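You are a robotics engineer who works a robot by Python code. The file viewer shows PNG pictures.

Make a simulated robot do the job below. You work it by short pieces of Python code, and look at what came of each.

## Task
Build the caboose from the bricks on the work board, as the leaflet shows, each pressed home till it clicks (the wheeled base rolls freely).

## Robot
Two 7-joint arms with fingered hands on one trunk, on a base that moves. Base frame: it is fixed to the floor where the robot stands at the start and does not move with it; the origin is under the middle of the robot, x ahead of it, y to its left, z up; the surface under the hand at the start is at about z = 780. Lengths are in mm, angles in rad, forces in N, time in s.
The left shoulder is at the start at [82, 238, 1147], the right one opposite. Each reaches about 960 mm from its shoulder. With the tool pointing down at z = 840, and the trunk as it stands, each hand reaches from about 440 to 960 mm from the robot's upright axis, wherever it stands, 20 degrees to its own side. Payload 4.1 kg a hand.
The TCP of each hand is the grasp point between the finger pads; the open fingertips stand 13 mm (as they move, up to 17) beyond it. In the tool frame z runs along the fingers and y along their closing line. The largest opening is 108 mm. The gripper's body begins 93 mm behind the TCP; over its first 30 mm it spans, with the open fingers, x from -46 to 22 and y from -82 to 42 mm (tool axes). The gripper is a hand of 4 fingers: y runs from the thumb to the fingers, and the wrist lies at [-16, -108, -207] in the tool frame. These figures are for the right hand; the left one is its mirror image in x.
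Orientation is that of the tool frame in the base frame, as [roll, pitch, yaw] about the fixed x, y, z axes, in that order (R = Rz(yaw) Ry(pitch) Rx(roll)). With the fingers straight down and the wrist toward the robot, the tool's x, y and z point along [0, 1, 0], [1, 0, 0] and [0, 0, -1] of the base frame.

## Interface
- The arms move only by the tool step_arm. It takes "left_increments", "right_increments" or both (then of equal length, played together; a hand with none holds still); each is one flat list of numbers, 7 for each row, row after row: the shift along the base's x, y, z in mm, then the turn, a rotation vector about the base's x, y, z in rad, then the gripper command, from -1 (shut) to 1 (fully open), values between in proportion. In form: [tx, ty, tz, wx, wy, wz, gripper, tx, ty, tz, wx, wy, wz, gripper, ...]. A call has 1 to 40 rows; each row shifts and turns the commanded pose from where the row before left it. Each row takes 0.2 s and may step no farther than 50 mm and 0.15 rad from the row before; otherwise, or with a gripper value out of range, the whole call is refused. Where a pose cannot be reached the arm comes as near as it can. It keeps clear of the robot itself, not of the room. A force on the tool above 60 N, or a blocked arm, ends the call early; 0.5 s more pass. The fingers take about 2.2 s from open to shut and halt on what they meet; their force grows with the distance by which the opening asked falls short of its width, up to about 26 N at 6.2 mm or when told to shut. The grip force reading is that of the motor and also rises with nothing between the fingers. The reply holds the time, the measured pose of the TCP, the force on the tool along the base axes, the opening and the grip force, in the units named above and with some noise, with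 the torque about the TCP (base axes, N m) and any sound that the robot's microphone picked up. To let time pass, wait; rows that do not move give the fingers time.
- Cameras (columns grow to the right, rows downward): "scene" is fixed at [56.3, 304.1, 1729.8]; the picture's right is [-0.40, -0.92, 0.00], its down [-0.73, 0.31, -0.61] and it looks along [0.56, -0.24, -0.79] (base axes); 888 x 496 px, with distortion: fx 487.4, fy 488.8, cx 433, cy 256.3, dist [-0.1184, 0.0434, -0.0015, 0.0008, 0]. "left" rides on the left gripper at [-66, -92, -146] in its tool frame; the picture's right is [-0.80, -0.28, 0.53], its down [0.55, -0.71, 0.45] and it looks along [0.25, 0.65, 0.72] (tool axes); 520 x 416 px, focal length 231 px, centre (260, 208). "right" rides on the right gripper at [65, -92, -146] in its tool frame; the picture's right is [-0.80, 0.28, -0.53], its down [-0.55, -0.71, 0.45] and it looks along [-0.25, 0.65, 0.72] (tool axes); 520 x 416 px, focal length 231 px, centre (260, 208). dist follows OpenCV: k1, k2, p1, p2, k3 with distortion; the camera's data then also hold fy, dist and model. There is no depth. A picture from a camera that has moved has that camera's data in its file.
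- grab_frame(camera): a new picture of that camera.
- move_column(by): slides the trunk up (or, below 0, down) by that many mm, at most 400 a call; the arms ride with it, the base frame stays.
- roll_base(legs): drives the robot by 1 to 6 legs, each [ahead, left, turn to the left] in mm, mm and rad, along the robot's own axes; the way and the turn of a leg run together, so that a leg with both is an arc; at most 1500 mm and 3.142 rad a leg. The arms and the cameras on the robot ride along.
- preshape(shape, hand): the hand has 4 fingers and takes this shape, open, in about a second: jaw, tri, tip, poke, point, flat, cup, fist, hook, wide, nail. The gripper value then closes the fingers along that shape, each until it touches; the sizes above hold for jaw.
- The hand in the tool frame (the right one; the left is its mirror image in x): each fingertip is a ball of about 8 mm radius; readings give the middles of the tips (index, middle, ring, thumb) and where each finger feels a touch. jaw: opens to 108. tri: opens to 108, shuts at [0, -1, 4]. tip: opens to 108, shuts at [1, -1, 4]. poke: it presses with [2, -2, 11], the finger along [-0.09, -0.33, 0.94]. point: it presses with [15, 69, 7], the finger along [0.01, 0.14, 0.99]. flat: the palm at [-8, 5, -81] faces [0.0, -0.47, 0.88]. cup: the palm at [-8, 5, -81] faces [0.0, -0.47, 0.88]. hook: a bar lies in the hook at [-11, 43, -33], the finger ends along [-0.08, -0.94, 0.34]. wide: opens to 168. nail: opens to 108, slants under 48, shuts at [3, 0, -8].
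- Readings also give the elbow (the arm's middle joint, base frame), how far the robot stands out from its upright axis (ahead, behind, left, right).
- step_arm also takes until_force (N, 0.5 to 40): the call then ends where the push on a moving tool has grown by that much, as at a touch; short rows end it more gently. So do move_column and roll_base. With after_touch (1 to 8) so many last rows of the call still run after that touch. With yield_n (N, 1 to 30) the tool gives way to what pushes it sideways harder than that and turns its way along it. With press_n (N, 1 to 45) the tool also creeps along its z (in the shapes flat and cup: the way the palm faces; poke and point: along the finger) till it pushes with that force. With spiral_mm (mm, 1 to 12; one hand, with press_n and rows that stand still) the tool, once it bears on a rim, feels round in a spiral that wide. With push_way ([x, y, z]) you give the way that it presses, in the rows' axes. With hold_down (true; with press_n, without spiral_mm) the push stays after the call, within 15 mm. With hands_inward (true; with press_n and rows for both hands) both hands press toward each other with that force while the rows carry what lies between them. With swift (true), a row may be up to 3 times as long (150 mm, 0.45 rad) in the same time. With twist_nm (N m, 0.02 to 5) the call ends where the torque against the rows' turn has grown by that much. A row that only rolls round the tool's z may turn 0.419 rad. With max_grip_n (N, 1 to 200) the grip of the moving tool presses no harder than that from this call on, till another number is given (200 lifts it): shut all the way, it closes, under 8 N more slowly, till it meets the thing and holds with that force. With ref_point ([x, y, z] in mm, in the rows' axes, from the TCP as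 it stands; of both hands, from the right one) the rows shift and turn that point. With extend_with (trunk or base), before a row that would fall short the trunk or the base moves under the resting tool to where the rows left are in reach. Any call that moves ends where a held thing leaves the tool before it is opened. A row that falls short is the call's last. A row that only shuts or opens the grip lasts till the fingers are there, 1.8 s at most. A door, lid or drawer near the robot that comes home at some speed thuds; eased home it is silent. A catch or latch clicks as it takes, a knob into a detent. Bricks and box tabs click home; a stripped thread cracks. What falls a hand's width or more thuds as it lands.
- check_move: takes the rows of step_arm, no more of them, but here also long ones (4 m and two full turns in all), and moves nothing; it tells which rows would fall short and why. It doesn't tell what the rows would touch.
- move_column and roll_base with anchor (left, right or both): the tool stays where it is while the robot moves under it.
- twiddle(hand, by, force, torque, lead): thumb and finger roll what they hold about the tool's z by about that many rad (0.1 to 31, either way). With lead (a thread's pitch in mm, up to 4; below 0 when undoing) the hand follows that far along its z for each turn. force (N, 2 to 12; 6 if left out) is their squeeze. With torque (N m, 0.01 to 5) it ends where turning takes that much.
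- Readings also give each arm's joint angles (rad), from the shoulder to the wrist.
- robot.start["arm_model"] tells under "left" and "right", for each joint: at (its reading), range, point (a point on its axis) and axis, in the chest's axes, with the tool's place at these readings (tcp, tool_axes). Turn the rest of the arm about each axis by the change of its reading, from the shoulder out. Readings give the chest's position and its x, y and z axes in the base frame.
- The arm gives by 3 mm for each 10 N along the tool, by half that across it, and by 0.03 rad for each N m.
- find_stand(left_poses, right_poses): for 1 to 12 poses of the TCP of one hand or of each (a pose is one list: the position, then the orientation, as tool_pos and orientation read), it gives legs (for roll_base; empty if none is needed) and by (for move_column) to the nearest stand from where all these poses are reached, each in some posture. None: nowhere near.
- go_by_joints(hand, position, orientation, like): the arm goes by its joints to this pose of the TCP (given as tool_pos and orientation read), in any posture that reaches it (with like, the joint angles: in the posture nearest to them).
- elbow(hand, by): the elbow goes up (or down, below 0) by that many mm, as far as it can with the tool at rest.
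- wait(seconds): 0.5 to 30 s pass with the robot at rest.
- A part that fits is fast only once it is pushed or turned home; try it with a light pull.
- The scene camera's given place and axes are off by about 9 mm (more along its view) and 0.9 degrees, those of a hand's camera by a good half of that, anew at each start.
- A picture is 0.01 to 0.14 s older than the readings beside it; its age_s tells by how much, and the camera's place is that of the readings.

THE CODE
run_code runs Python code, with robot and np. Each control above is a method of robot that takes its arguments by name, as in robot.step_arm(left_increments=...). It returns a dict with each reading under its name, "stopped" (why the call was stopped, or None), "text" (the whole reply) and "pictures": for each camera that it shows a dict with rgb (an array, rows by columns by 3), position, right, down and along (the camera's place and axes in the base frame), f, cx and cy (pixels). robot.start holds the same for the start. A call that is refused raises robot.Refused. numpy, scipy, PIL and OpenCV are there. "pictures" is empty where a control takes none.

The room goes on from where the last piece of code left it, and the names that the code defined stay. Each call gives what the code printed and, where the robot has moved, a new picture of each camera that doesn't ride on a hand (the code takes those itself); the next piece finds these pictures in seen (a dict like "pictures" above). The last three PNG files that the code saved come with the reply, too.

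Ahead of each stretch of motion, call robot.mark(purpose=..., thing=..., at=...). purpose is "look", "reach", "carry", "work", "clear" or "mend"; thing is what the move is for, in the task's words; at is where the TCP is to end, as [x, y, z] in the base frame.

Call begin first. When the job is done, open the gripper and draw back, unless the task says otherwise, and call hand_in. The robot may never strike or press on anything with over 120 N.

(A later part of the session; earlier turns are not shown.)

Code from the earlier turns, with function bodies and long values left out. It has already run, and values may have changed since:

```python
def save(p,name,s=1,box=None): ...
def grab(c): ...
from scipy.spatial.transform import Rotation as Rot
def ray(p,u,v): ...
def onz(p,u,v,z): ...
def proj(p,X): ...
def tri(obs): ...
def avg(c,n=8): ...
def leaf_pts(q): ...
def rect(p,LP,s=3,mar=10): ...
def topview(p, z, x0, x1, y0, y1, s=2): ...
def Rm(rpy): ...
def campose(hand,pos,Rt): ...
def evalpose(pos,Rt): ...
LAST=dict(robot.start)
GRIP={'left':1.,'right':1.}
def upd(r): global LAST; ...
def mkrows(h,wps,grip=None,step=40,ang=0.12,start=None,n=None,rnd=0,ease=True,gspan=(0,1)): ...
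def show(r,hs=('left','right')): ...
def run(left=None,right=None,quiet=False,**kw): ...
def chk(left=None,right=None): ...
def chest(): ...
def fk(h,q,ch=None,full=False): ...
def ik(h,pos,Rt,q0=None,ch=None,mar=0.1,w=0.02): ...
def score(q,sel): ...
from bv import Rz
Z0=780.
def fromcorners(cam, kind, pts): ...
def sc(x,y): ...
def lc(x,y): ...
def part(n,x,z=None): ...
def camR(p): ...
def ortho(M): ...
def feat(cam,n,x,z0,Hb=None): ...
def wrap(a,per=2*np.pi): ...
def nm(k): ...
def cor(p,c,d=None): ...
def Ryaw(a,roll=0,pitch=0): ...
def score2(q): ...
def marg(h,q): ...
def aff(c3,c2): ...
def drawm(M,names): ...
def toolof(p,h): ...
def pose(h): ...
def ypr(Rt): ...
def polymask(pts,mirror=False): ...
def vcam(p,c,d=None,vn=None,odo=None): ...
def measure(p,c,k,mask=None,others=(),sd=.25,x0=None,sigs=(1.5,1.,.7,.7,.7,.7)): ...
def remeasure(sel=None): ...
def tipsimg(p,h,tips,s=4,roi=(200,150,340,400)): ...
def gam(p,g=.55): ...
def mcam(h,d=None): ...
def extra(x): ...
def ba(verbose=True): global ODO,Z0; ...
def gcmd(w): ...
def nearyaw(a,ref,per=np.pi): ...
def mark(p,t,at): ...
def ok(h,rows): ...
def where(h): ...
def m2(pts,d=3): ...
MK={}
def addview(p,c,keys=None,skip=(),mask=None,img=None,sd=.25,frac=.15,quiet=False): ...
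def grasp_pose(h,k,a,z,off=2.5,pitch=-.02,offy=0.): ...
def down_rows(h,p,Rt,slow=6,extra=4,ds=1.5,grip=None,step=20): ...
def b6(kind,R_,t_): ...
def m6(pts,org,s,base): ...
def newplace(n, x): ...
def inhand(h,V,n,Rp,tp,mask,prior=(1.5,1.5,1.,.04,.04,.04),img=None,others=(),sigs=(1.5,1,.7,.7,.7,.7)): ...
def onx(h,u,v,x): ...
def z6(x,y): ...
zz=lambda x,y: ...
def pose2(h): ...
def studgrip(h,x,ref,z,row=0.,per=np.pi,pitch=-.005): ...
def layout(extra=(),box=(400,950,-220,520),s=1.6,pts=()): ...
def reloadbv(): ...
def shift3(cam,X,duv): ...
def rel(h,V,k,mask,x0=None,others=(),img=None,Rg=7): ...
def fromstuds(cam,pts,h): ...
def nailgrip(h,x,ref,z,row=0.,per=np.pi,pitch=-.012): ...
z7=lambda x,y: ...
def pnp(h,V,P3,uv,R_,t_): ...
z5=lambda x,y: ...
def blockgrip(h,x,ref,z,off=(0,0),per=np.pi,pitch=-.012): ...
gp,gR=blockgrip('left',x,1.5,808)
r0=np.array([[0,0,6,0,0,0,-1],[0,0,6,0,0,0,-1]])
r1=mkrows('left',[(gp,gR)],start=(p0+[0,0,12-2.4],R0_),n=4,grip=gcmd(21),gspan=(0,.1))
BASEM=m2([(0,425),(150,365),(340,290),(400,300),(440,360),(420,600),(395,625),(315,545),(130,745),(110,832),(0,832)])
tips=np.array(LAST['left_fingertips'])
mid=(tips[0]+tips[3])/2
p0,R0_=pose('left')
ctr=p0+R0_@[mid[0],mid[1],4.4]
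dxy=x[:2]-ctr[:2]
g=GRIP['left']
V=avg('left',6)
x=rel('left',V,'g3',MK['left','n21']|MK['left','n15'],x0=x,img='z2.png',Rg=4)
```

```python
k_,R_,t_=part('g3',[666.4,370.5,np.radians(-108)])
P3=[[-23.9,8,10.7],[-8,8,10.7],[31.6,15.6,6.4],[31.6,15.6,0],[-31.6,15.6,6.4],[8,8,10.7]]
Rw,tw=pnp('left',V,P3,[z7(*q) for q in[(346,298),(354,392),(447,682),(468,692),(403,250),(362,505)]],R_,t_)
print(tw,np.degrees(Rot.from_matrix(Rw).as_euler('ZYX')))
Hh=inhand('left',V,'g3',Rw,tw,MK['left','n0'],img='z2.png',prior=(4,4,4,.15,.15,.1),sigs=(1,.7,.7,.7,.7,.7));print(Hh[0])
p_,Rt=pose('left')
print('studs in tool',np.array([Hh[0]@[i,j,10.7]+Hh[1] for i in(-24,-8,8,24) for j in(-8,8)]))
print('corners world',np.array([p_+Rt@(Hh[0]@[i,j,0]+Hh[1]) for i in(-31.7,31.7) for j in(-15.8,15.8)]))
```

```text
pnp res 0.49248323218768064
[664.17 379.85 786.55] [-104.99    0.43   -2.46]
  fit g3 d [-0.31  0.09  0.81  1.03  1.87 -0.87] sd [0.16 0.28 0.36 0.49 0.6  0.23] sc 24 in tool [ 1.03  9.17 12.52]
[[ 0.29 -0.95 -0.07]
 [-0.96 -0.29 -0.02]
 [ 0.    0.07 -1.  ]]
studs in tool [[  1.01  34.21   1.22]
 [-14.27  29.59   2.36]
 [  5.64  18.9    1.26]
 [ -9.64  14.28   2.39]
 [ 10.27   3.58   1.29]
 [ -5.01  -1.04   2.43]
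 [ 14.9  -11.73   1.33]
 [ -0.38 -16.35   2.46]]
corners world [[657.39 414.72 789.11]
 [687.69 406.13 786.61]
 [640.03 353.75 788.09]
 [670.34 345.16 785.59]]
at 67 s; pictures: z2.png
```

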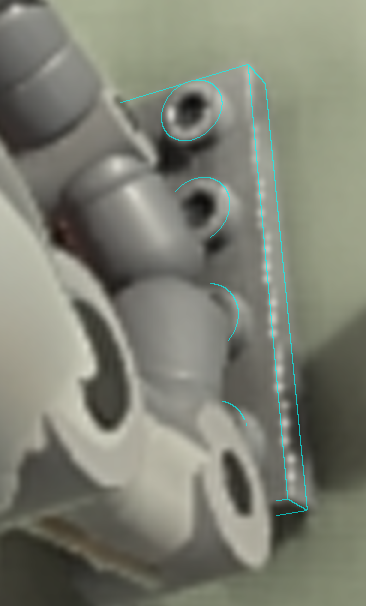

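```python
mark('carry','grey 2x4 plate',[684,-23,845])
r=run(left=[[0,0,3,0,0,0,-1],[0,0,5,0,0,0,-1],[0,0,7,0,0,0,-1],[0,0,0,0,0,0,-1],[0,0,0,0,0,0,-1]],max_grip_n=6);where('left')
V=avg('left',6);save(tipsimg(gam(V,.7),'left',LAST['left_fingertips'],s=6,roi=(210,170,380,380)),'z1.png')
p_,Rt=pose('left')
H2=inhand('left',V,'g3',Rt@Hh[0],p_+Rt@Hh[1],MK['left','n0'],img='z2.png',prior=(4,4,4,.15,.15,.1),sigs=(2,1.5,1,1,.7,.7,.7,.7));print(H2[0])
print('corners world',np.array([p_+Rt@(H2[0]@[i,j,0]+H2[1]) for i in(-31.7,31.7) for j in(-15.8,15.8)]))
```

```text
t 67.8 stopped: stopped in row 4 (left hand): the held thing left the tool; the commanded pose is now the measured one
  left pos [667.4, 371.2, 806.3] ori [3.129, -0.004, -3.13] F [-0.3, -0.6, -0.5] T [-0.02, 0.0, -0.03] w 0.1 gf 6.2
   left joints allow a turn about the tool's z of : [2.269, -0.349]
   stopped in row 4 (left hand) : the held thing left the tool; the commanded pose is now the measured one
  cam-tool [667.02 370.36 805.6 ] ypr [90.84  0.24 -0.88] tips [[-3.8, 3.0, -8.5], [8.9, -4.9, -60.6], [27.3, -6.1, -70.1], [-2.2, -4.9, -9.0]] q [1.14, 1.065, -1.44, 1.911, 1.079, -1.843, 2.707]
  fit g3 d [ 2.04 -3.14  0.6  -7.41  3.1   3.78] sd [0.38 0.6  1.04 1.02 1.82 0.75] sc 32 in tool [-0.96  6.02 11.85]
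[[ 0.22 -0.97 -0.12]
 [-0.97 -0.24  0.11]
 [-0.14  0.09 -0.99]]
corners world [[659.14 410.82 791.52]
 [689.79 403.83 788.38]
 [645.9  349.31 799.3 ]
 [676.55 342.31 796.16]]
at 68 s; pictures: scene, z1.png, z2.png
```

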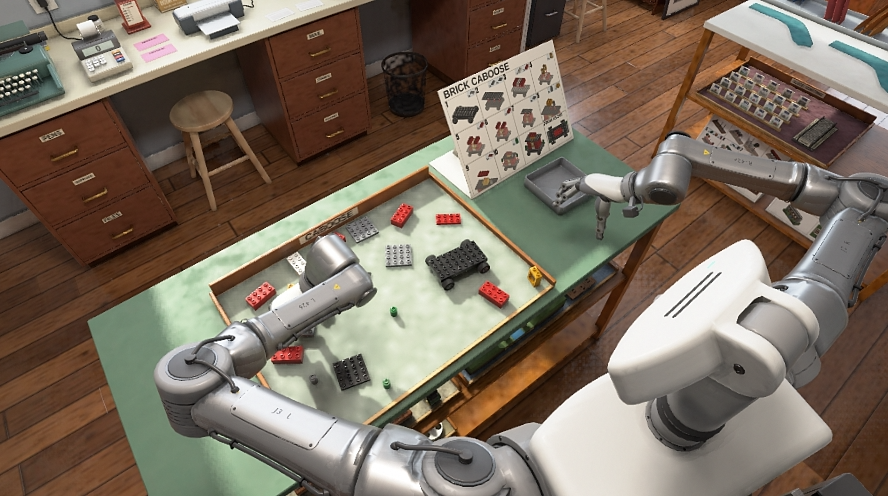

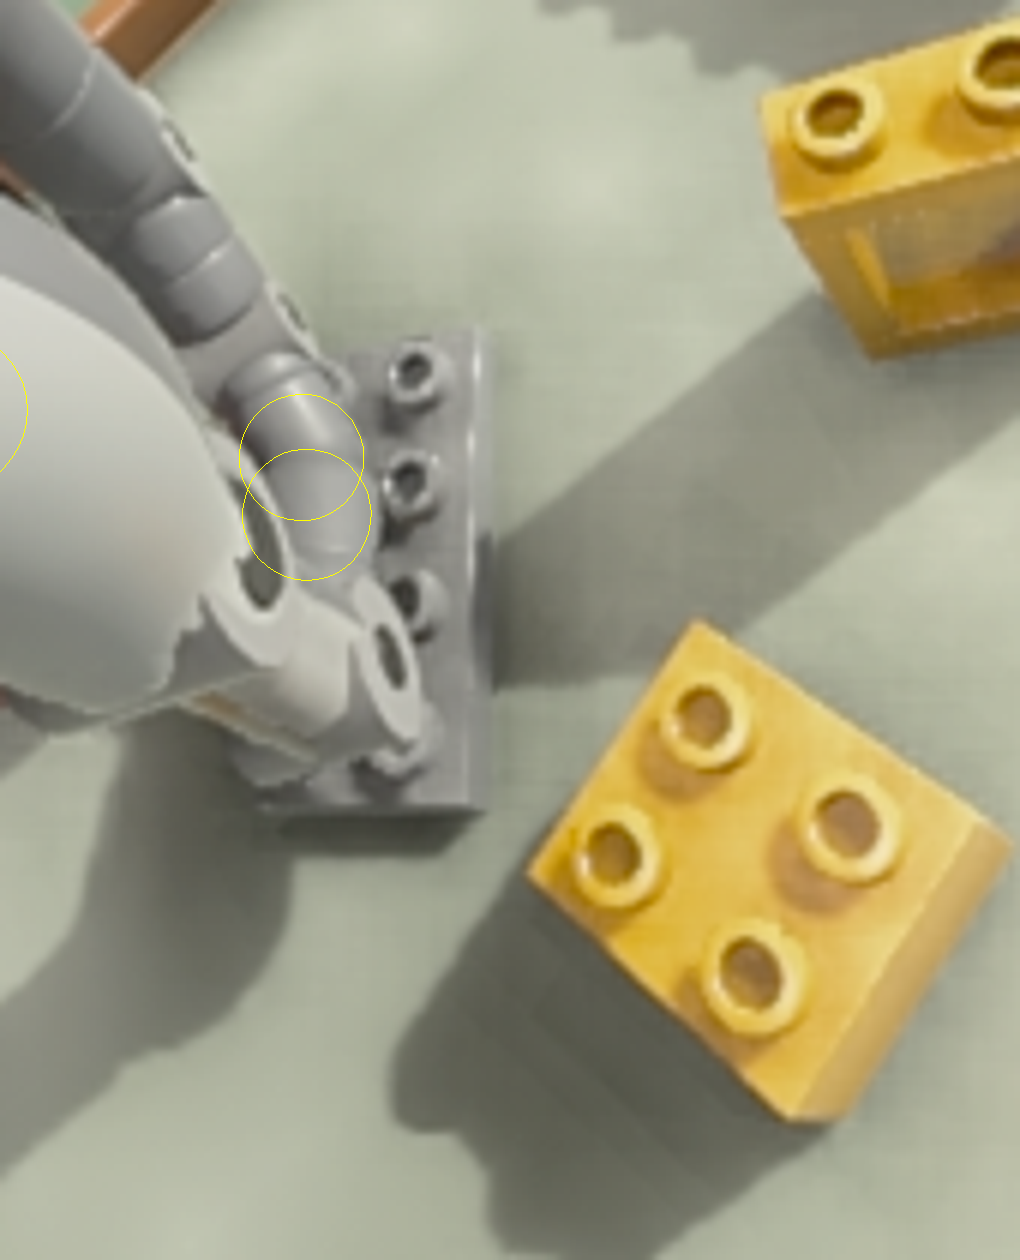

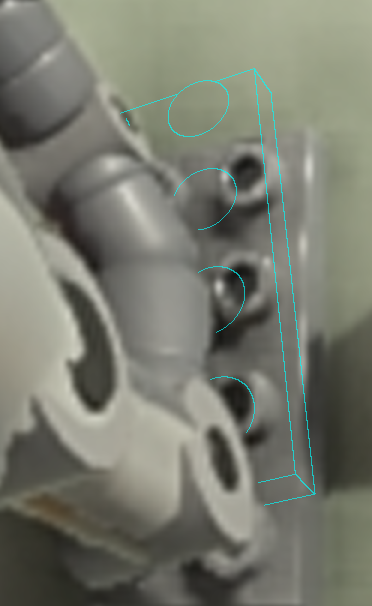

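```python
cam=cor(V,'left');A_=onz(cam,*z7(415,370),Z0+10.7);B_=onz(cam,*z7(408,482),Z0+10.7);C_=onz(cam,*z7(400,603),Z0+10.7);print(A_,B_,C_)
d=C_-A_;a_=np.arctan2(d[1],d[0]);x_=np.r_[((C_+B_)/2-Rz(a_)@[0,8,0])[:2],a_]
x=rel('left',V,'g3',MK['left','n0'],x0=x_,img='z3.png',Rg=3);newplace('g3',x)
gp,gR=nailgrip('left',x,1.2,809,pitch=-.004);p0,R0_=pose('left');print(gp,ypr(gR))
rows=mkrows('left',[(p0+[0,0,8],R0_),(gp+[0,0,5],gR),(gp,gR)],n=9,grip=gcmd(57),gspan=(.15,.25),ease=False)
mark('mend','grey 2x4 plate',gp-[0,0,12])
r=run(left=rows,max_grip_n=4);where('left')
V=avg('left',6);save(tipsimg(gam(V,.7),'left',LAST['left_fingertips'],s=6,roi=(210,170,380,380)),'z1.png')
x=rel('left',V,'g3',MK['left','n56'],x0=x,img='z2.png')
```

```text
[684.9  385.49 799.68] [678.16 370.74 799.68] [671.42 356.14 799.68]
   g3 [667.   367.55] -114.9 coarse [ 0. -1.] 0.42/0.24 sc 27 in tool [-0.01 -3.06 16.58]
[668.37 366.94 809.  ] [66.25  0.   -0.23]
t 70.1 stopped: None
  left pos [669.9, 368.0, 810.1] ori [3.14, -0.002, 2.73] F [0.1, -0.5, -1.0] T [-0.01, 0.0, 0.0] w 57.2 gf 0.0
   left joints allow a turn about the tool's z of : [1.745, -0.873]
  cam-tool [669.33 366.32 810.98] ypr [66.5   0.21 -0.09] tips [[0.3, 36.7, -2.7], [9.6, -4.0, -50.7], [27.6, -6.7, -60.0], [3.7, -37.5, -5.1]] q [1.145, 1.168, -1.515, 2.046, 0.862, -1.648, 2.396]
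   g3 [668.15 367.02] -113.4 coarse [ 1. -1.] 0.44/0.32 sc 37 in tool [ 1.28  0.14 22.01]
at 70 s; pictures: scene, z3.png, z1.png, z2.png
```

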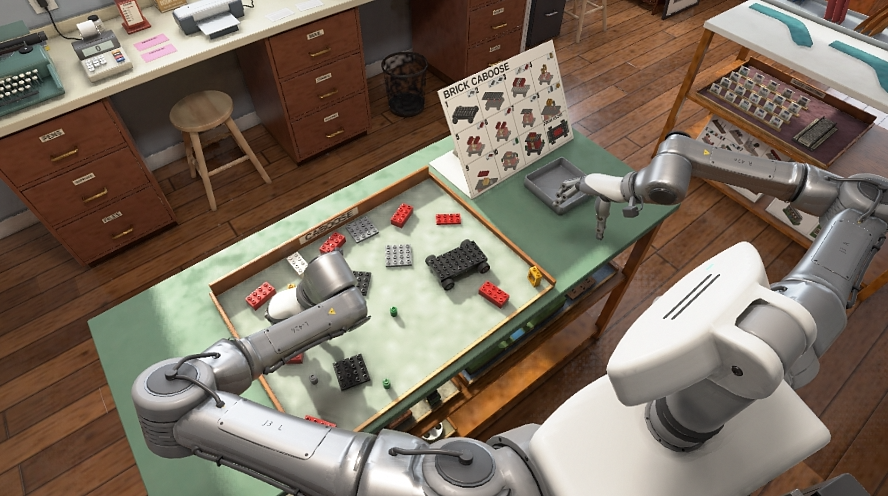

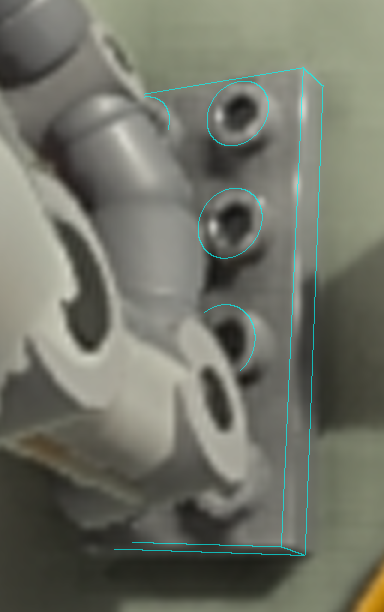

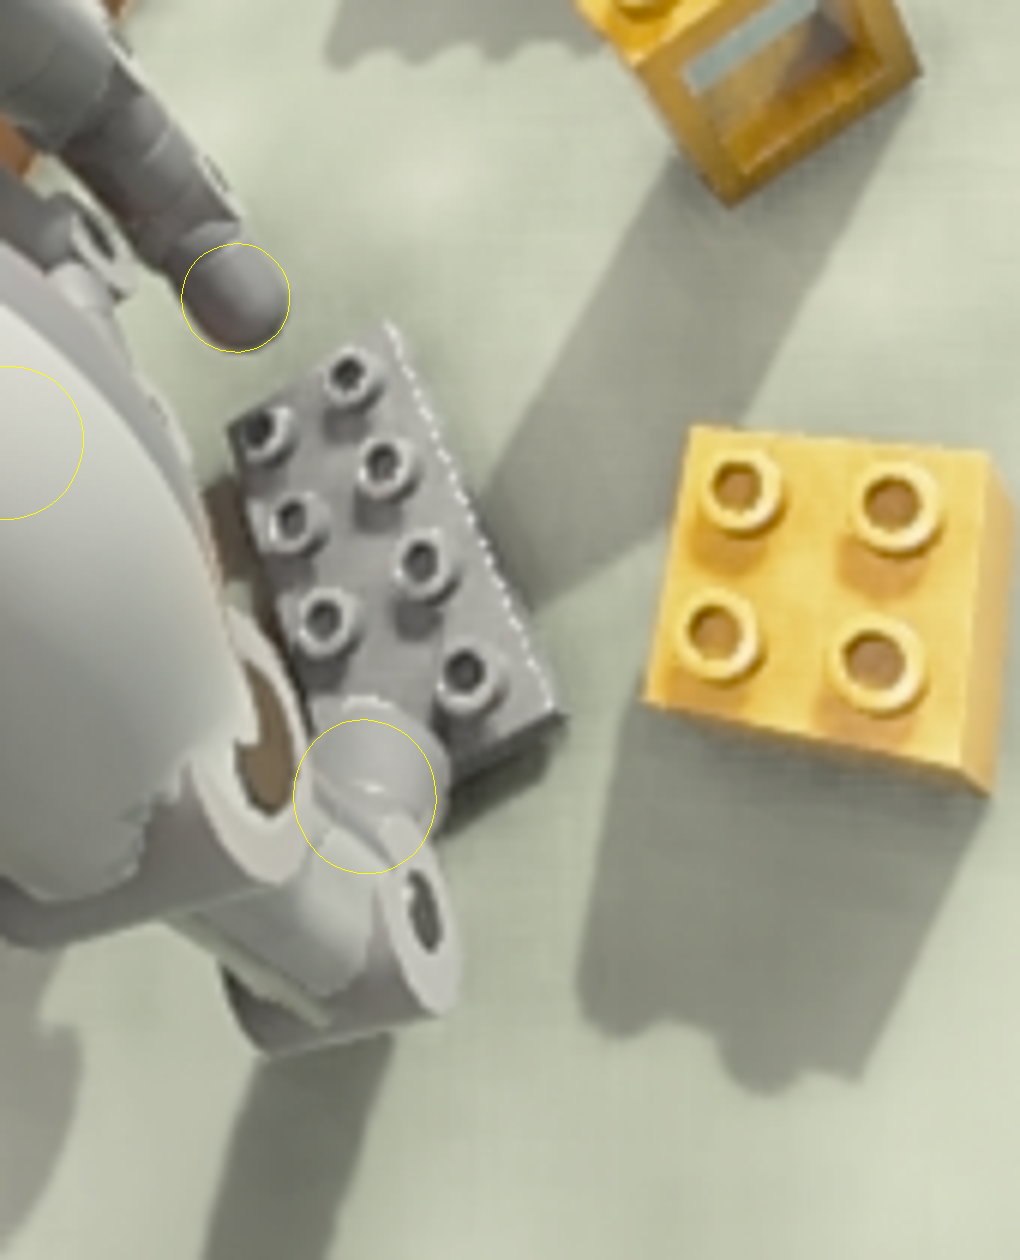

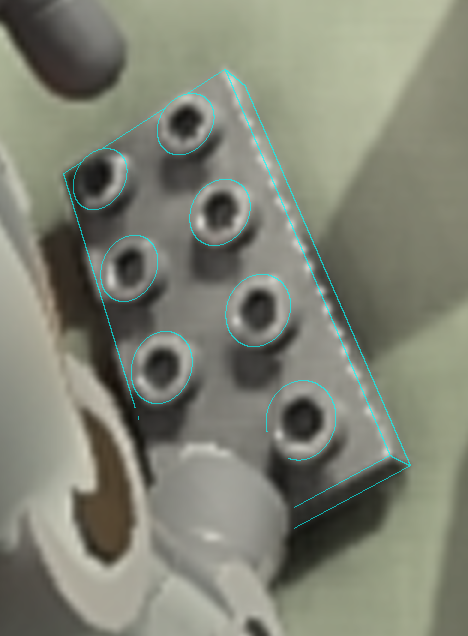

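```python
g=GRIP['left'];p0,R0_=pose('left');d=R0_@[0,-.5,0]
r=run(left=[[d[0],d[1],-5,0,0,0,g],[0,0,-4,0,0,0,g],[0,0,-2,0,0,0,g]],quiet=True)
r=run(left=[[0,0,0,0,0,0,g]]*4,press_n=3);where('left')
V=avg('left',6);save(tipsimg(gam(V,.7),'left',LAST['left_fingertips'],s=6,roi=(210,170,380,380)),'z1.png')
x=rel('left',V,'g3',MK['left','n56'],x0=x);k_,R_,t_=part('g3',x);H0=inhand('left',V,'g3',R_,t_,MK['left','n56'],prior=(4,4,4,.001,.001,.1),sigs=(1,.7,.7,.7,.7))
```

```text
t 71.9 stopped: None
  left pos [667.1, 366.1, 797.8] ori [3.141, -0.002, 2.732] F [0.1, -1.1, 2.1] T [-0.08, 0.02, 0.02] w 56.8 gf 0.1
   left_mean force : [-0.09, -0.58, 2.48]
   right_mean force : [0.18, 0.04, 0.01]
   left joints allow a turn about the tool's z of : [1.745, -0.873]
  cam-tool [668.1  366.84 797.85] ypr [66.48  0.07  0.02] tips [[-0.3, 36.5, -3.1], [9.6, -4.0, -50.7], [27.6, -6.7, -60.0], [3.7, -37.5, -5.1]] q [1.124, 1.155, -1.52, 2.028, 0.843, -1.637, 2.403]
   g3 [667.73 366.92] -113.3 coarse [0. 0.] 0.58/0.26 sc 40 in tool [ 0.36 -0.07  8.87]
  fit g3 d [-0.08  0.42 -0.62  0.01  0.01 -0.02] sd [0.07 0.18 0.26 0.06 0.06 0.18] sc 39 in tool [0.6  0.28 9.49]
at 72 s; pictures: scene, z1.png
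```

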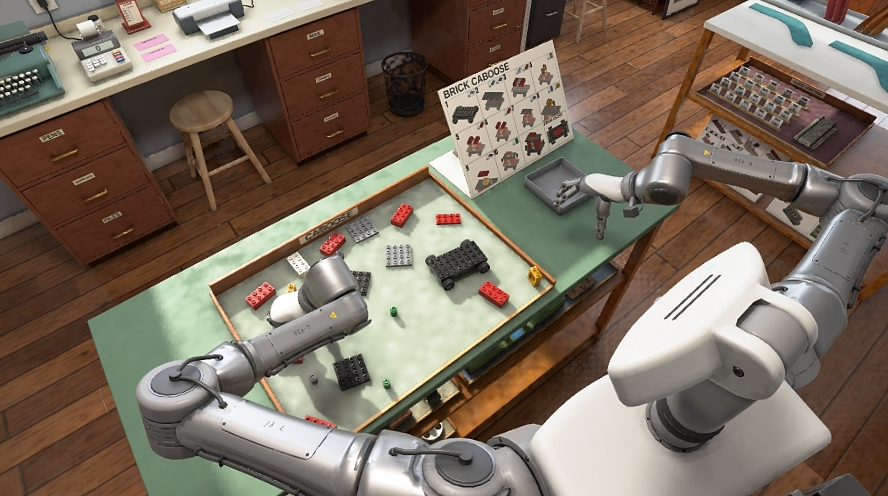

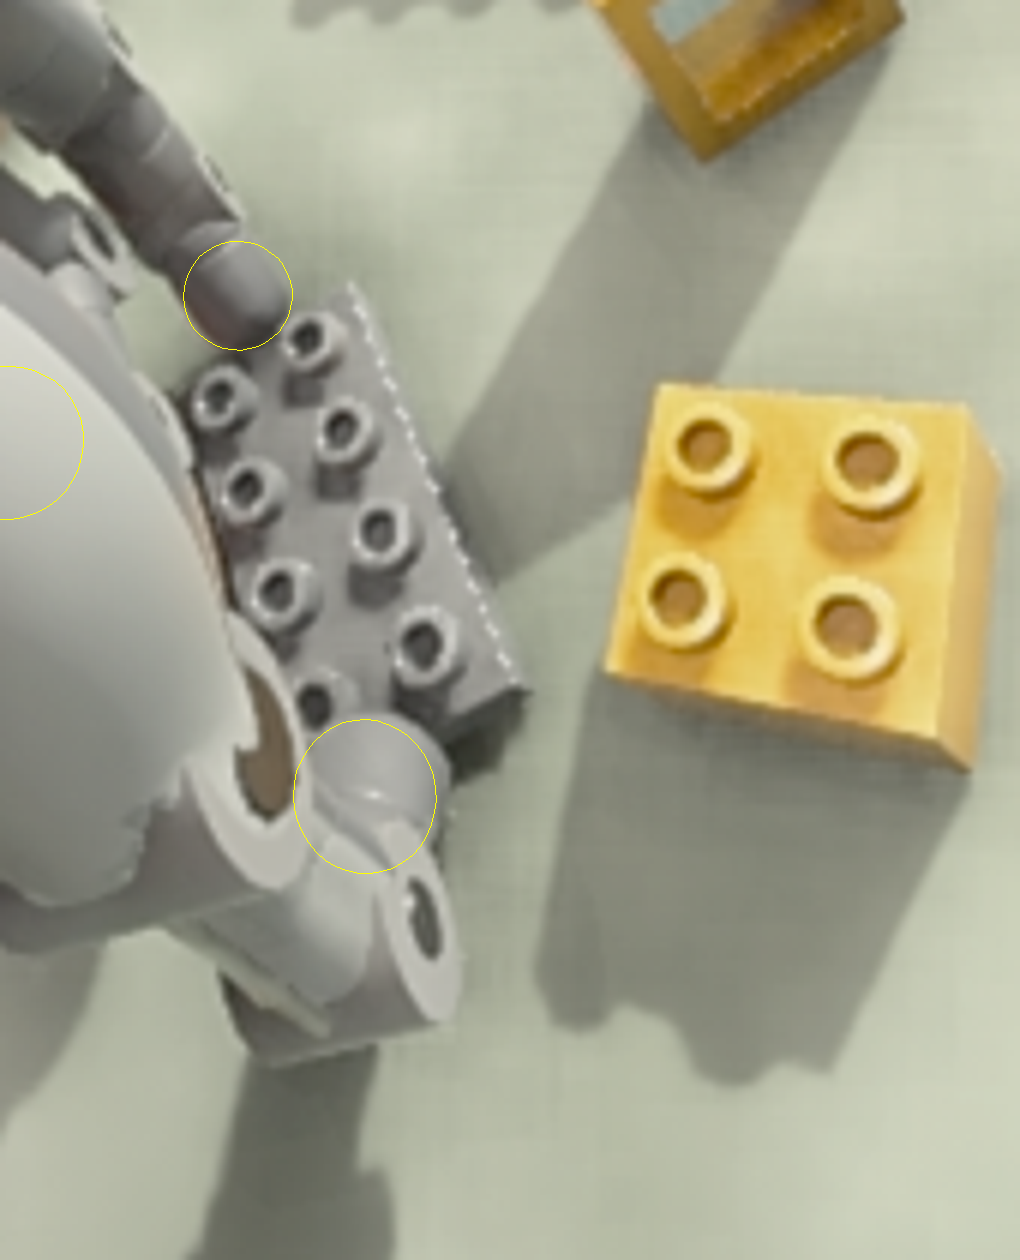

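```python
g=gcmd(50)
r=run(left=[[0,0,-2.8,0,0,0,g]]+[[0,0,0,0,0,0,g]]*3,max_grip_n=4);where('left')
V=avg('left',6);save(tipsimg(gam(V,.7),'left',LAST['left_fingertips'],s=6,roi=(210,170,380,380)),'z1.png')
x=rel('left',V,'g3',MK['left','n56'],x0=x);k_,R_,t_=part('g3',x);H1=inhand('left',V,'g3',R_,t_,MK['left','n56'],prior=(4,4,4,.1,.1,.1),sigs=(1,.7,.7,.7,.7),img='z2.png')
```

```text
t 73.2 stopped: None
  left pos [668.6, 366.8, 796.9] ori [3.14, 0.0, 2.732] F [0.7, 0.3, 5.8] T [-0.04, 0.04, 0.02] w 52.6 gf 3.5
   left_mean force : [-0.08, -0.23, 5.72]
   left_touch : [[4.5, 30.8, 0.0], None, None, [6.0, -30.5, 2.0]]
   right_mean force : [-0.21, 0.26, -0.07]
   left joints allow a turn about the tool's z of : [1.745, -0.873]
  cam-tool [668.14 366.3  797.5 ] ypr [66.55  0.05 -0.03] tips [[0.0, 31.7, -6.4], [9.3, -3.8, -55.5], [27.2, -7.9, -63.1], [1.8, -34.5, -5.4]] q [1.124, 1.152, -1.52, 2.026, 0.84, -1.635, 2.403]
   g3 [667.28 367.78] -113.7 coarse [-1.  0.] 0.52/0.28 sc 33 in tool [1.37 1.01 8.53]
  fit g3 d [-0.39  0.93 -0.95  1.2   1.33  0.18] sd [0.1  0.26 0.31 0.31 0.47 0.19] sc 33 in tool [2.1  1.71 9.48]
at 73 s; pictures: scene, z1.png, z2.png
```

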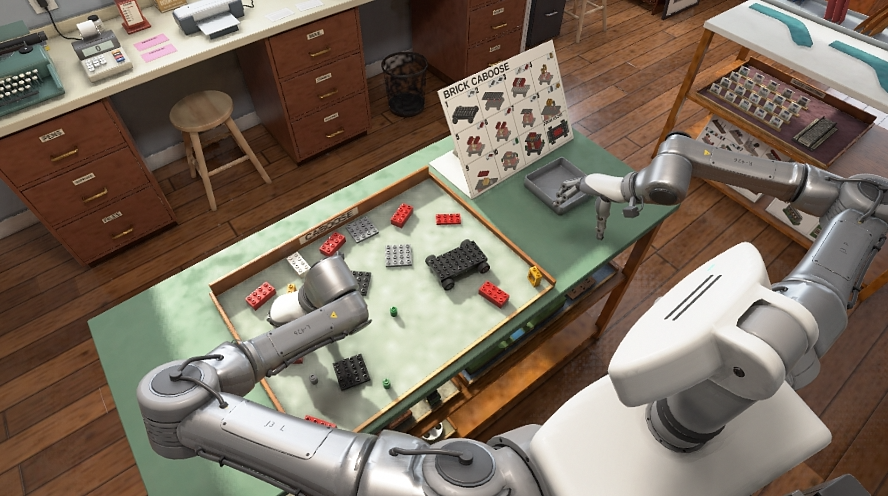

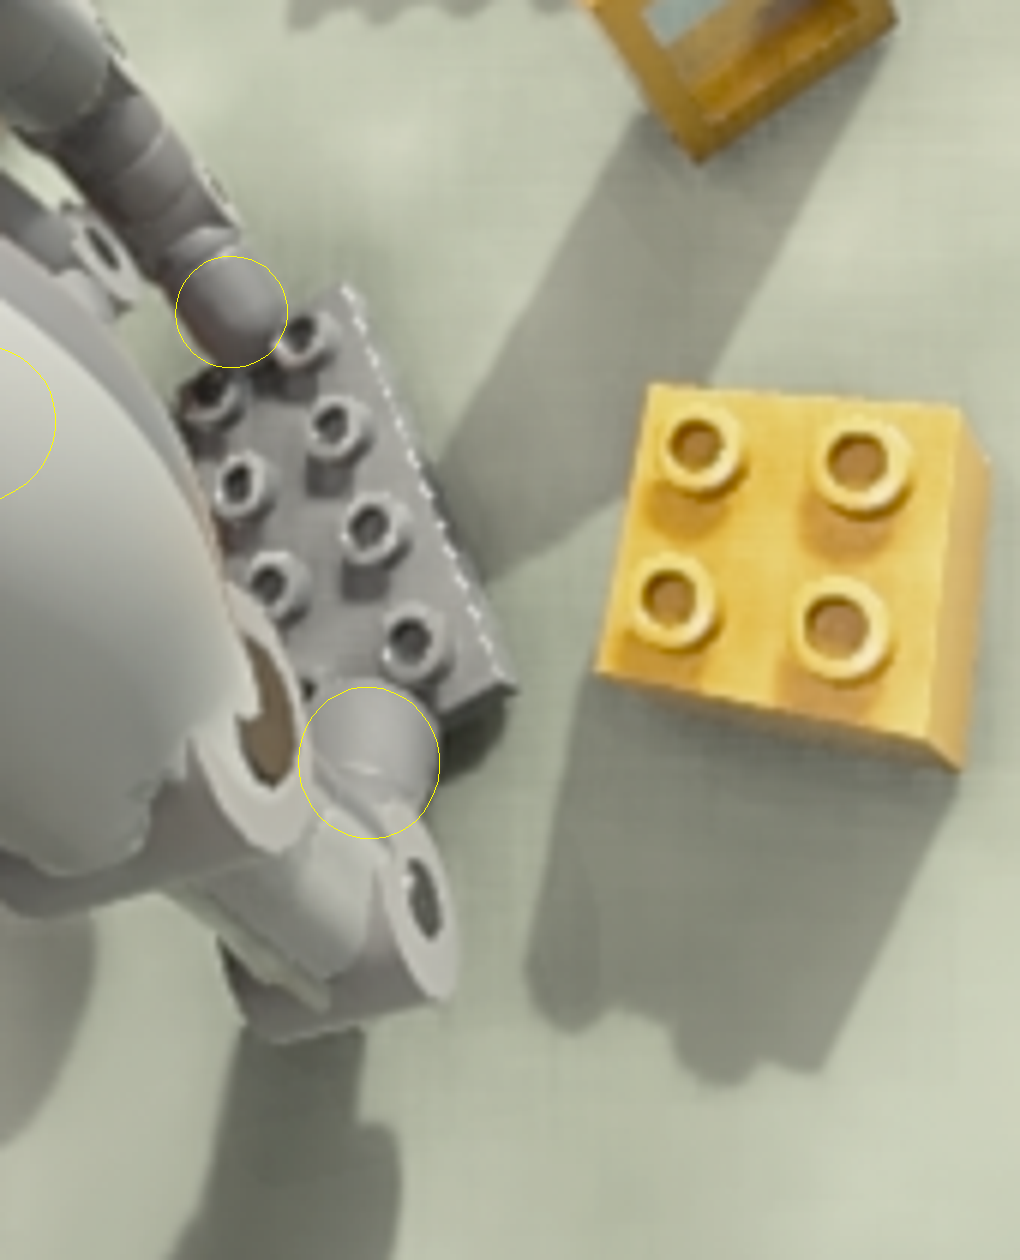

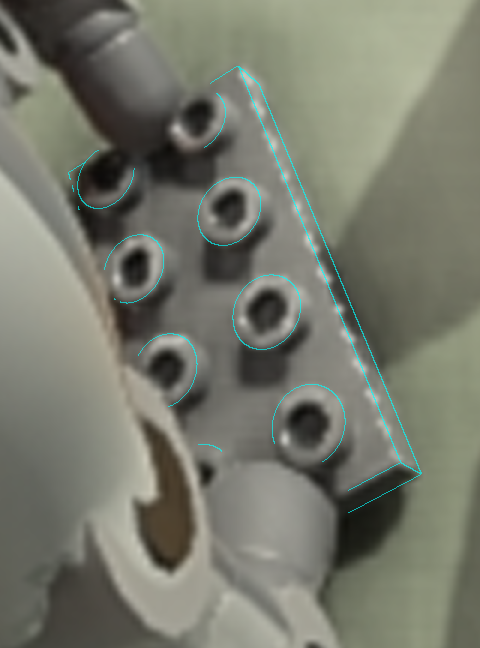

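```python
mark('carry','grey 2x4 plate',[684,-23,845])
r=run(left=[[0,0,1.3,0,0,0,g],[0,0,.7,0,0,0,g],[0,0,3,0,0,0,g],[0,0,6,0,0,0,g],[0,0,6,0,0,0,g],[0,0,0,0,0,0,g],[0,0,0,0,0,0,g]]);where('left')
V=avg('left',6);save(tipsimg(gam(V,.7),'left',LAST['left_fingertips'],s=6,roi=(210,170,380,380)),'z1.png')
p_,Rt=pose('left')
H2=inhand('left',V,'g3',Rt@H1[0],p_+Rt@H1[1],MK['left','n56'],img='z2.png',prior=(4,4,4,.15,.15,.1),sigs=(2,1.5,1,1,.7,.7,.7,.7));print(H2[0])
print('corners world',np.array([p_+Rt@(H2[0]@[i,j,0]+H2[1]) for i in(-31.7,31.7) for j in(-15.8,15.8)]))
```

```text
t 74.9 stopped: stopped in row 7 (left hand): the held thing left the tool; the commanded pose is now the measured one
  left pos [669.7, 368.7, 811.1] ori [3.141, 0.0, 2.732] F [-0.4, -0.1, -0.4] T [0.03, 0.01, -0.01] w 50.1 gf 0.1
   left_mean force : [0.16, 0.21, 1.04]
   right_mean force : [0.05, -0.2, -0.25]
   left joints allow a turn about the tool's z of : [1.745, -0.873]
   stopped in row 7 (left hand) : the held thing left the tool; the commanded pose is now the measured one
  cam-tool [668.55 368.48 810.48] ypr [66.5   0.24 -0.18] tips [[0.0, 31.7, -6.4], [9.4, -4.2, -50.9], [26.8, -7.7, -59.8], [1.5, -33.5, -8.1]] q [1.138, 1.169, -1.503, 2.046, 0.86, -1.653, 2.391]
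  fit g3 d [ 0.18 -1.04 -1.68 -7.58 -1.92  2.71] sd [0.27 0.8  1.06 0.9  1.48 0.56] sc 52 in tool [ 1.51  0.82 11.15]
[[-0.04 -1.    0.06]
 [-0.99  0.05  0.1 ]
 [-0.1  -0.05 -0.99]]
corners world [[663.93 404.94 795.51]
 [693.45 393.75 797.03]
 [641.29 346.05 801.65]
 [670.8  334.86 803.17]]
at 75 s; pictures: scene, z1.png, z2.png
```

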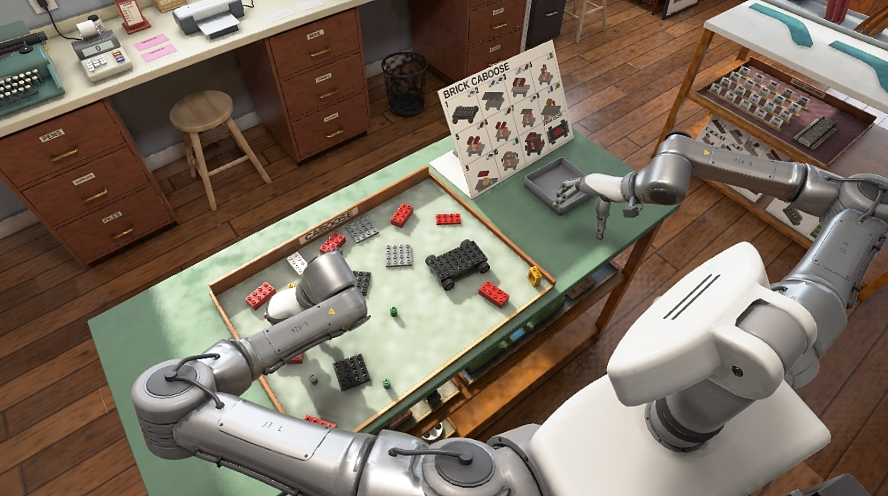

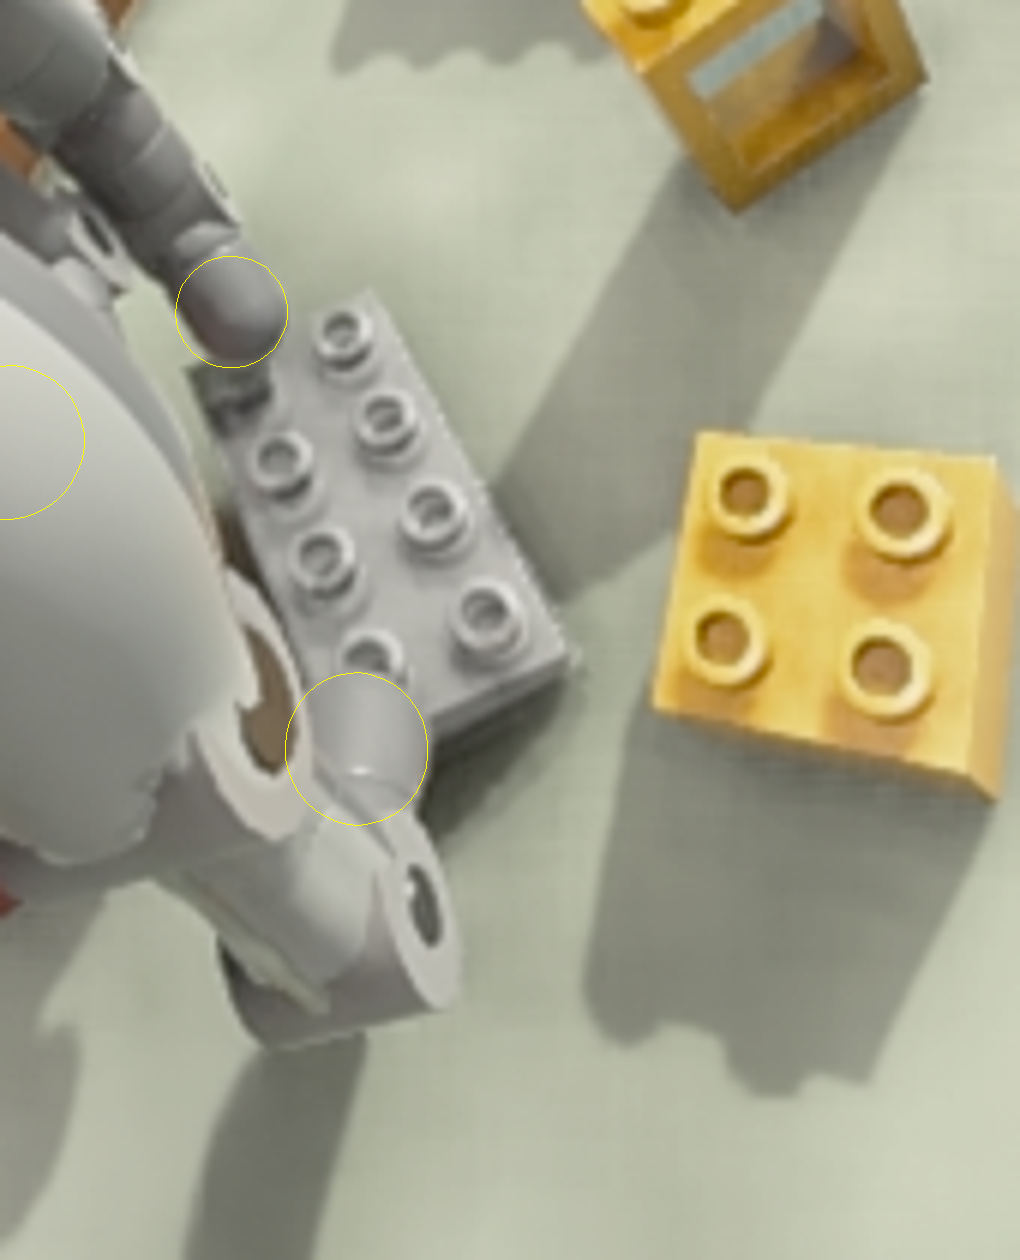

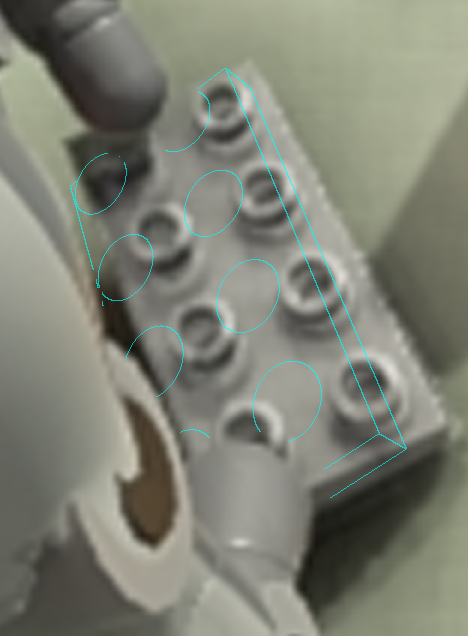

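```python
V=avg('left',6)
P3=[[-23.9,8,10.7],[-8,8,10.7],[8,8,10.7],[23.9,8,10.7],[-8,-8,10.7],[8,-8,10.7],[23.9,-8,10.7],[31.6,15.6,6.4],[31.6,15.6,0],[-31.6,-15.6,6.4]]
Rw,tw=pnp('left',V,P3,[z7(*q) for q in[(342,333),(385,418),(434,510),(487,613),(282,462),(323,558),(370,660),(572,645),(583,665),(188,372)]],R_,t_)
print(tw,np.degrees(Rot.from_matrix(Rw).as_euler('ZYX')))
H2=inhand('left',V,'g3',Rw,tw,MK['left','n56'],img='z2.png',prior=(4,4,4,.15,.15,.1),sigs=(1,.7,.7,.7,.7,.7));print(H2[0])
p_,Rt=pose('left')
print('corners tool',np.array([(H2[0]@[i,j,0]+H2[1]) for i in(-31.7,31.7) for j in(-15.8,15.8)]))
print('corners world',np.array([p_+Rt@(H2[0]@[i,j,0]+H2[1]) for i in(-31.7,31.7) for j in(-15.8,15.8)]))
```

```text
pnp res 1.0134398366765254
[670.46 372.22 794.42] [-108.92    2.11  -20.09]
  fit g3 d [ 0.93 -1.11  2.87  0.8   0.7  -0.13] sd [0.15 0.47 0.65 0.87 1.12 0.4 ] sc 60 in tool [-1.71  3.53 13.2 ]
[[-0.08 -0.93 -0.36]
 [-1.    0.09 -0.01]
 [ 0.04  0.35 -0.93]]
corners tool [[ 15.44  33.74   6.26]
 [-13.98  36.48  17.46]
 [ 10.57 -29.42   8.95]
 [-18.85 -26.67  20.15]]
corners world [[667.73 405.62 804.41]
 [695.78 396.46 793.09]
 [647.01 345.77 801.48]
 [675.06 336.62 790.17]]
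at 75 s; pictures: z2.png
```

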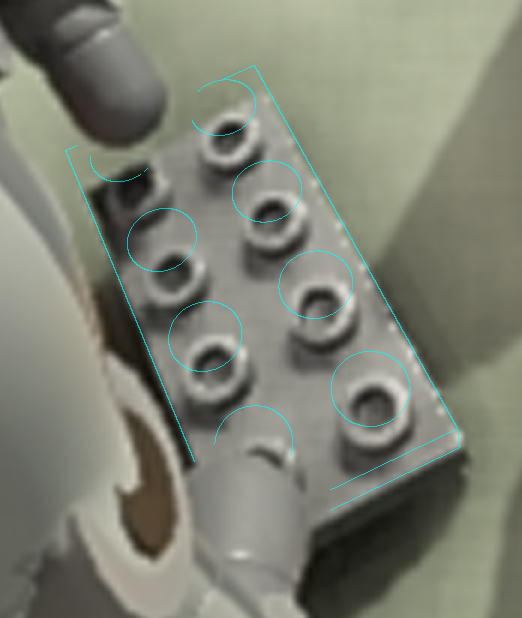

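```python
r=upd(robot.wait(seconds=.5))
V=avg('left',6);save(gam(V,.7),'z1.png',6,(210,170,380,380))
x=rel('left',V,'g3',MK['left','n56'],x0=[670,372,np.radians(-109)],img='z2.png',Rg=10)
```

```text
g3 [671.39 369.23] -106.7 coarse [3. 1.] 0.34/0.26 sc 41 in tool [-2.48  1.77 21.41]
at 76 s; pictures: scene, z1.png, z2.png
```

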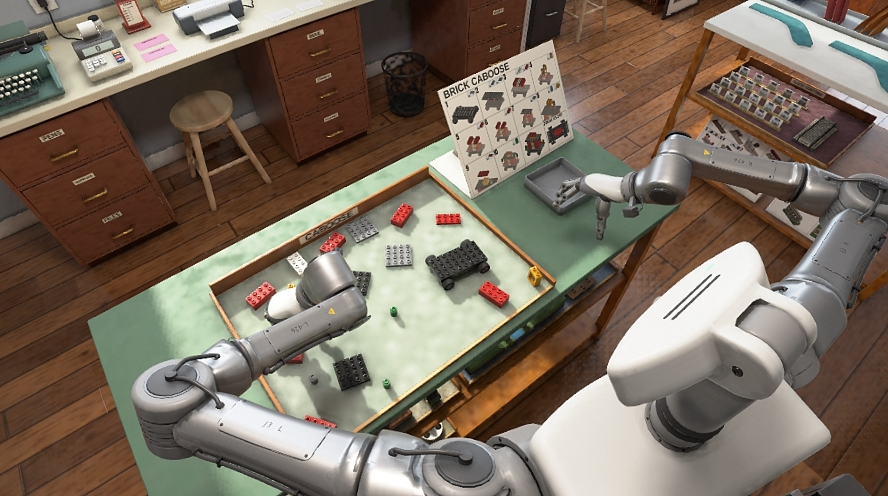

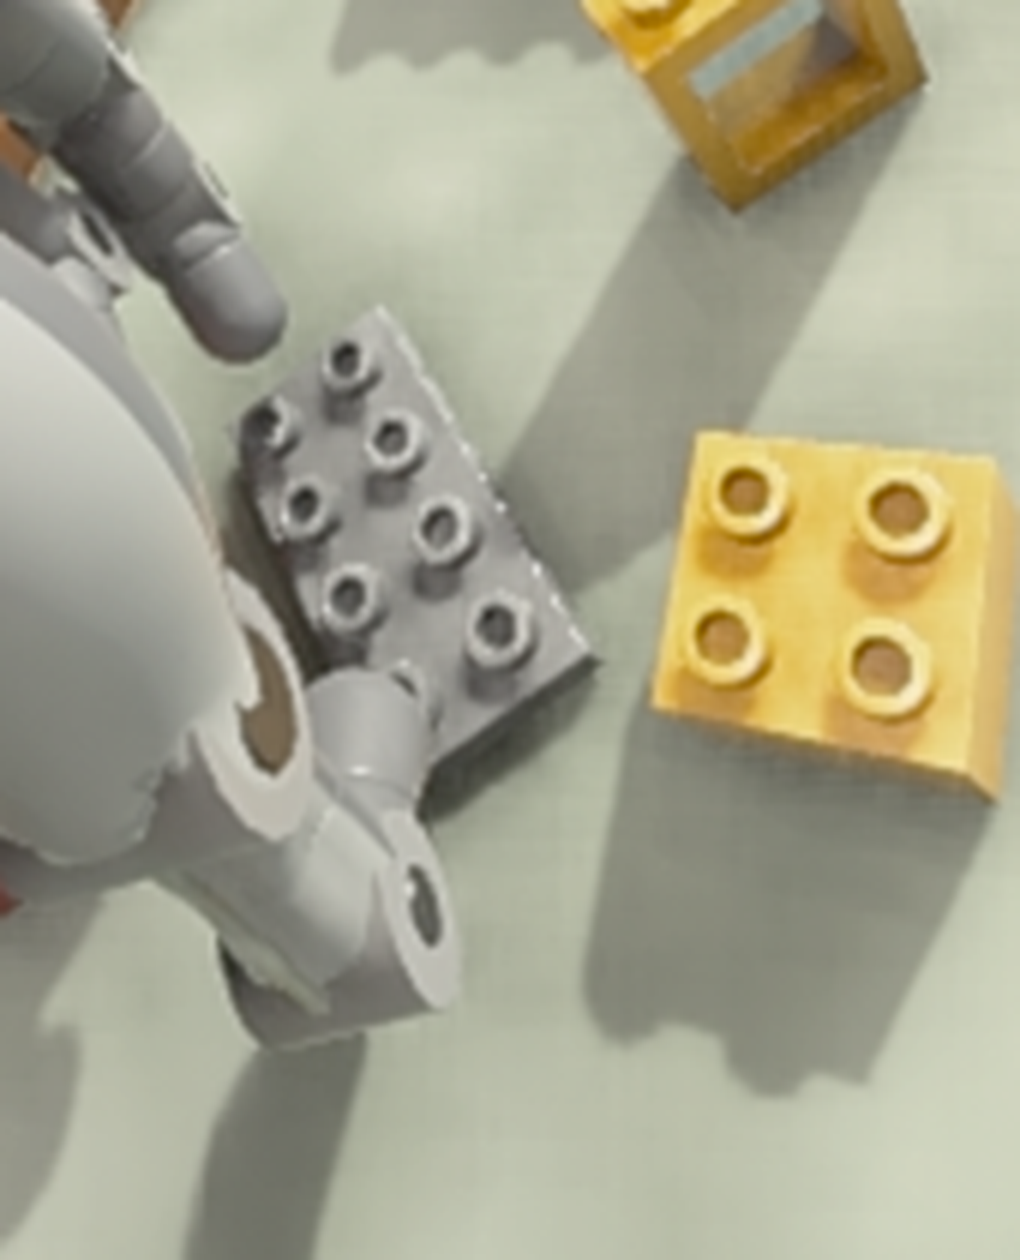

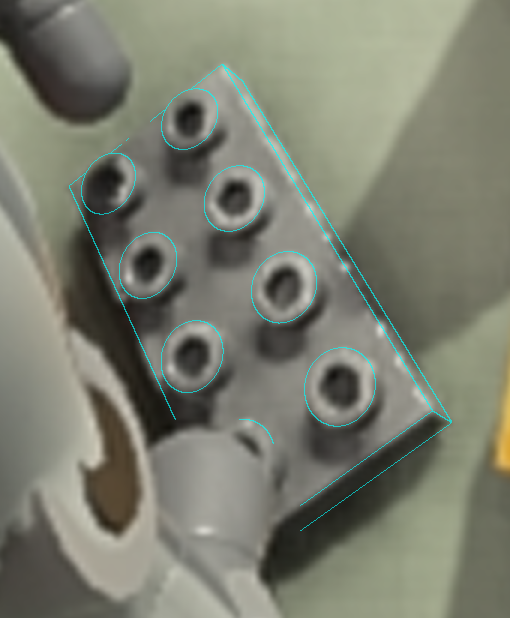

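```python
newplace('g3',x)
z8=lambda x,y:(215+(x+.5)/8-.5,175+(y+.5)/8-.5)
print('IP',onx('left',*z8(526,1160),-8),'outer',onx('left',*z8(556,1295),-8))
def pinch(h,x,ref,z,cx=0.,per=np.pi/2,pitch=-.004,cy=.5,skew=.04,ax=None):
    """the piece's centre comes to (cx,cy) in the tool frame (cx for the left hand, mirrored for the right)"""
    sg=1 if h=='left' else -1
    ax=nearyaw(x[2],ref,per);Rt=Ryaw(ax+sg*skew,pitch=pitch)
    p=np.r_[x[:2],0]-Rt[:,0]*cx*sg-Rt[:,1]*cy;p[2]=z
    return p,Rt
gp,gR=pinch('left',x,-.3,808,cx=3.0);p0,R0_=pose('left');print(gp,ypr(gR))
rows=mkrows('left',[(p0+[0,0,14],R0_),(gp+[0,0,17],gR),(gp,gR)],grip=gcmd(30),gspan=(.2,.5),step=12,ang=.13)
print(len(rows))
if ok('left',np.r_[rows,[[0,0,-15,0,0,0,0]]]):
    mark('mend','grey 2x4 plate',gp-[0,0,14])
    r=run(left=rows,max_grip_n=5);where('left')
    V=avg('left',6);save(tipsimg(gam(V,.7),'left',LAST['left_fingertips'],s=6,roi=(190,170,360,380)),'z1.png')
```

```text
IP [ -8.   -55.85 -24.72] outer [ -8.   -64.59 -26.92]
[670.16 366.45 808.  ] [-14.36   0.    -0.23]
15
t 78.9 stopped: None
  left pos [670.0, 367.5, 807.7] ori [3.139, 0.003, 1.321] F [0.4, -0.1, -0.3] T [0.0, 0.01, 0.02] w 30.5 gf 0.0
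   left joints allow a turn about the tool's z of : [0.349, -2.269]
  cam-tool [669.52 366.52 807.21] ypr [-14.44  -0.2   -0.21] tips [[-1.3, 23.7, -6.9], [9.6, -4.1, -50.7], [26.8, -7.7, -59.8], [0.4, -23.4, -8.6]] q [1.101, 1.459, -1.649, 2.035, 0.616, -0.539, 1.182]
at 79 s; pictures: scene, z1.png
```

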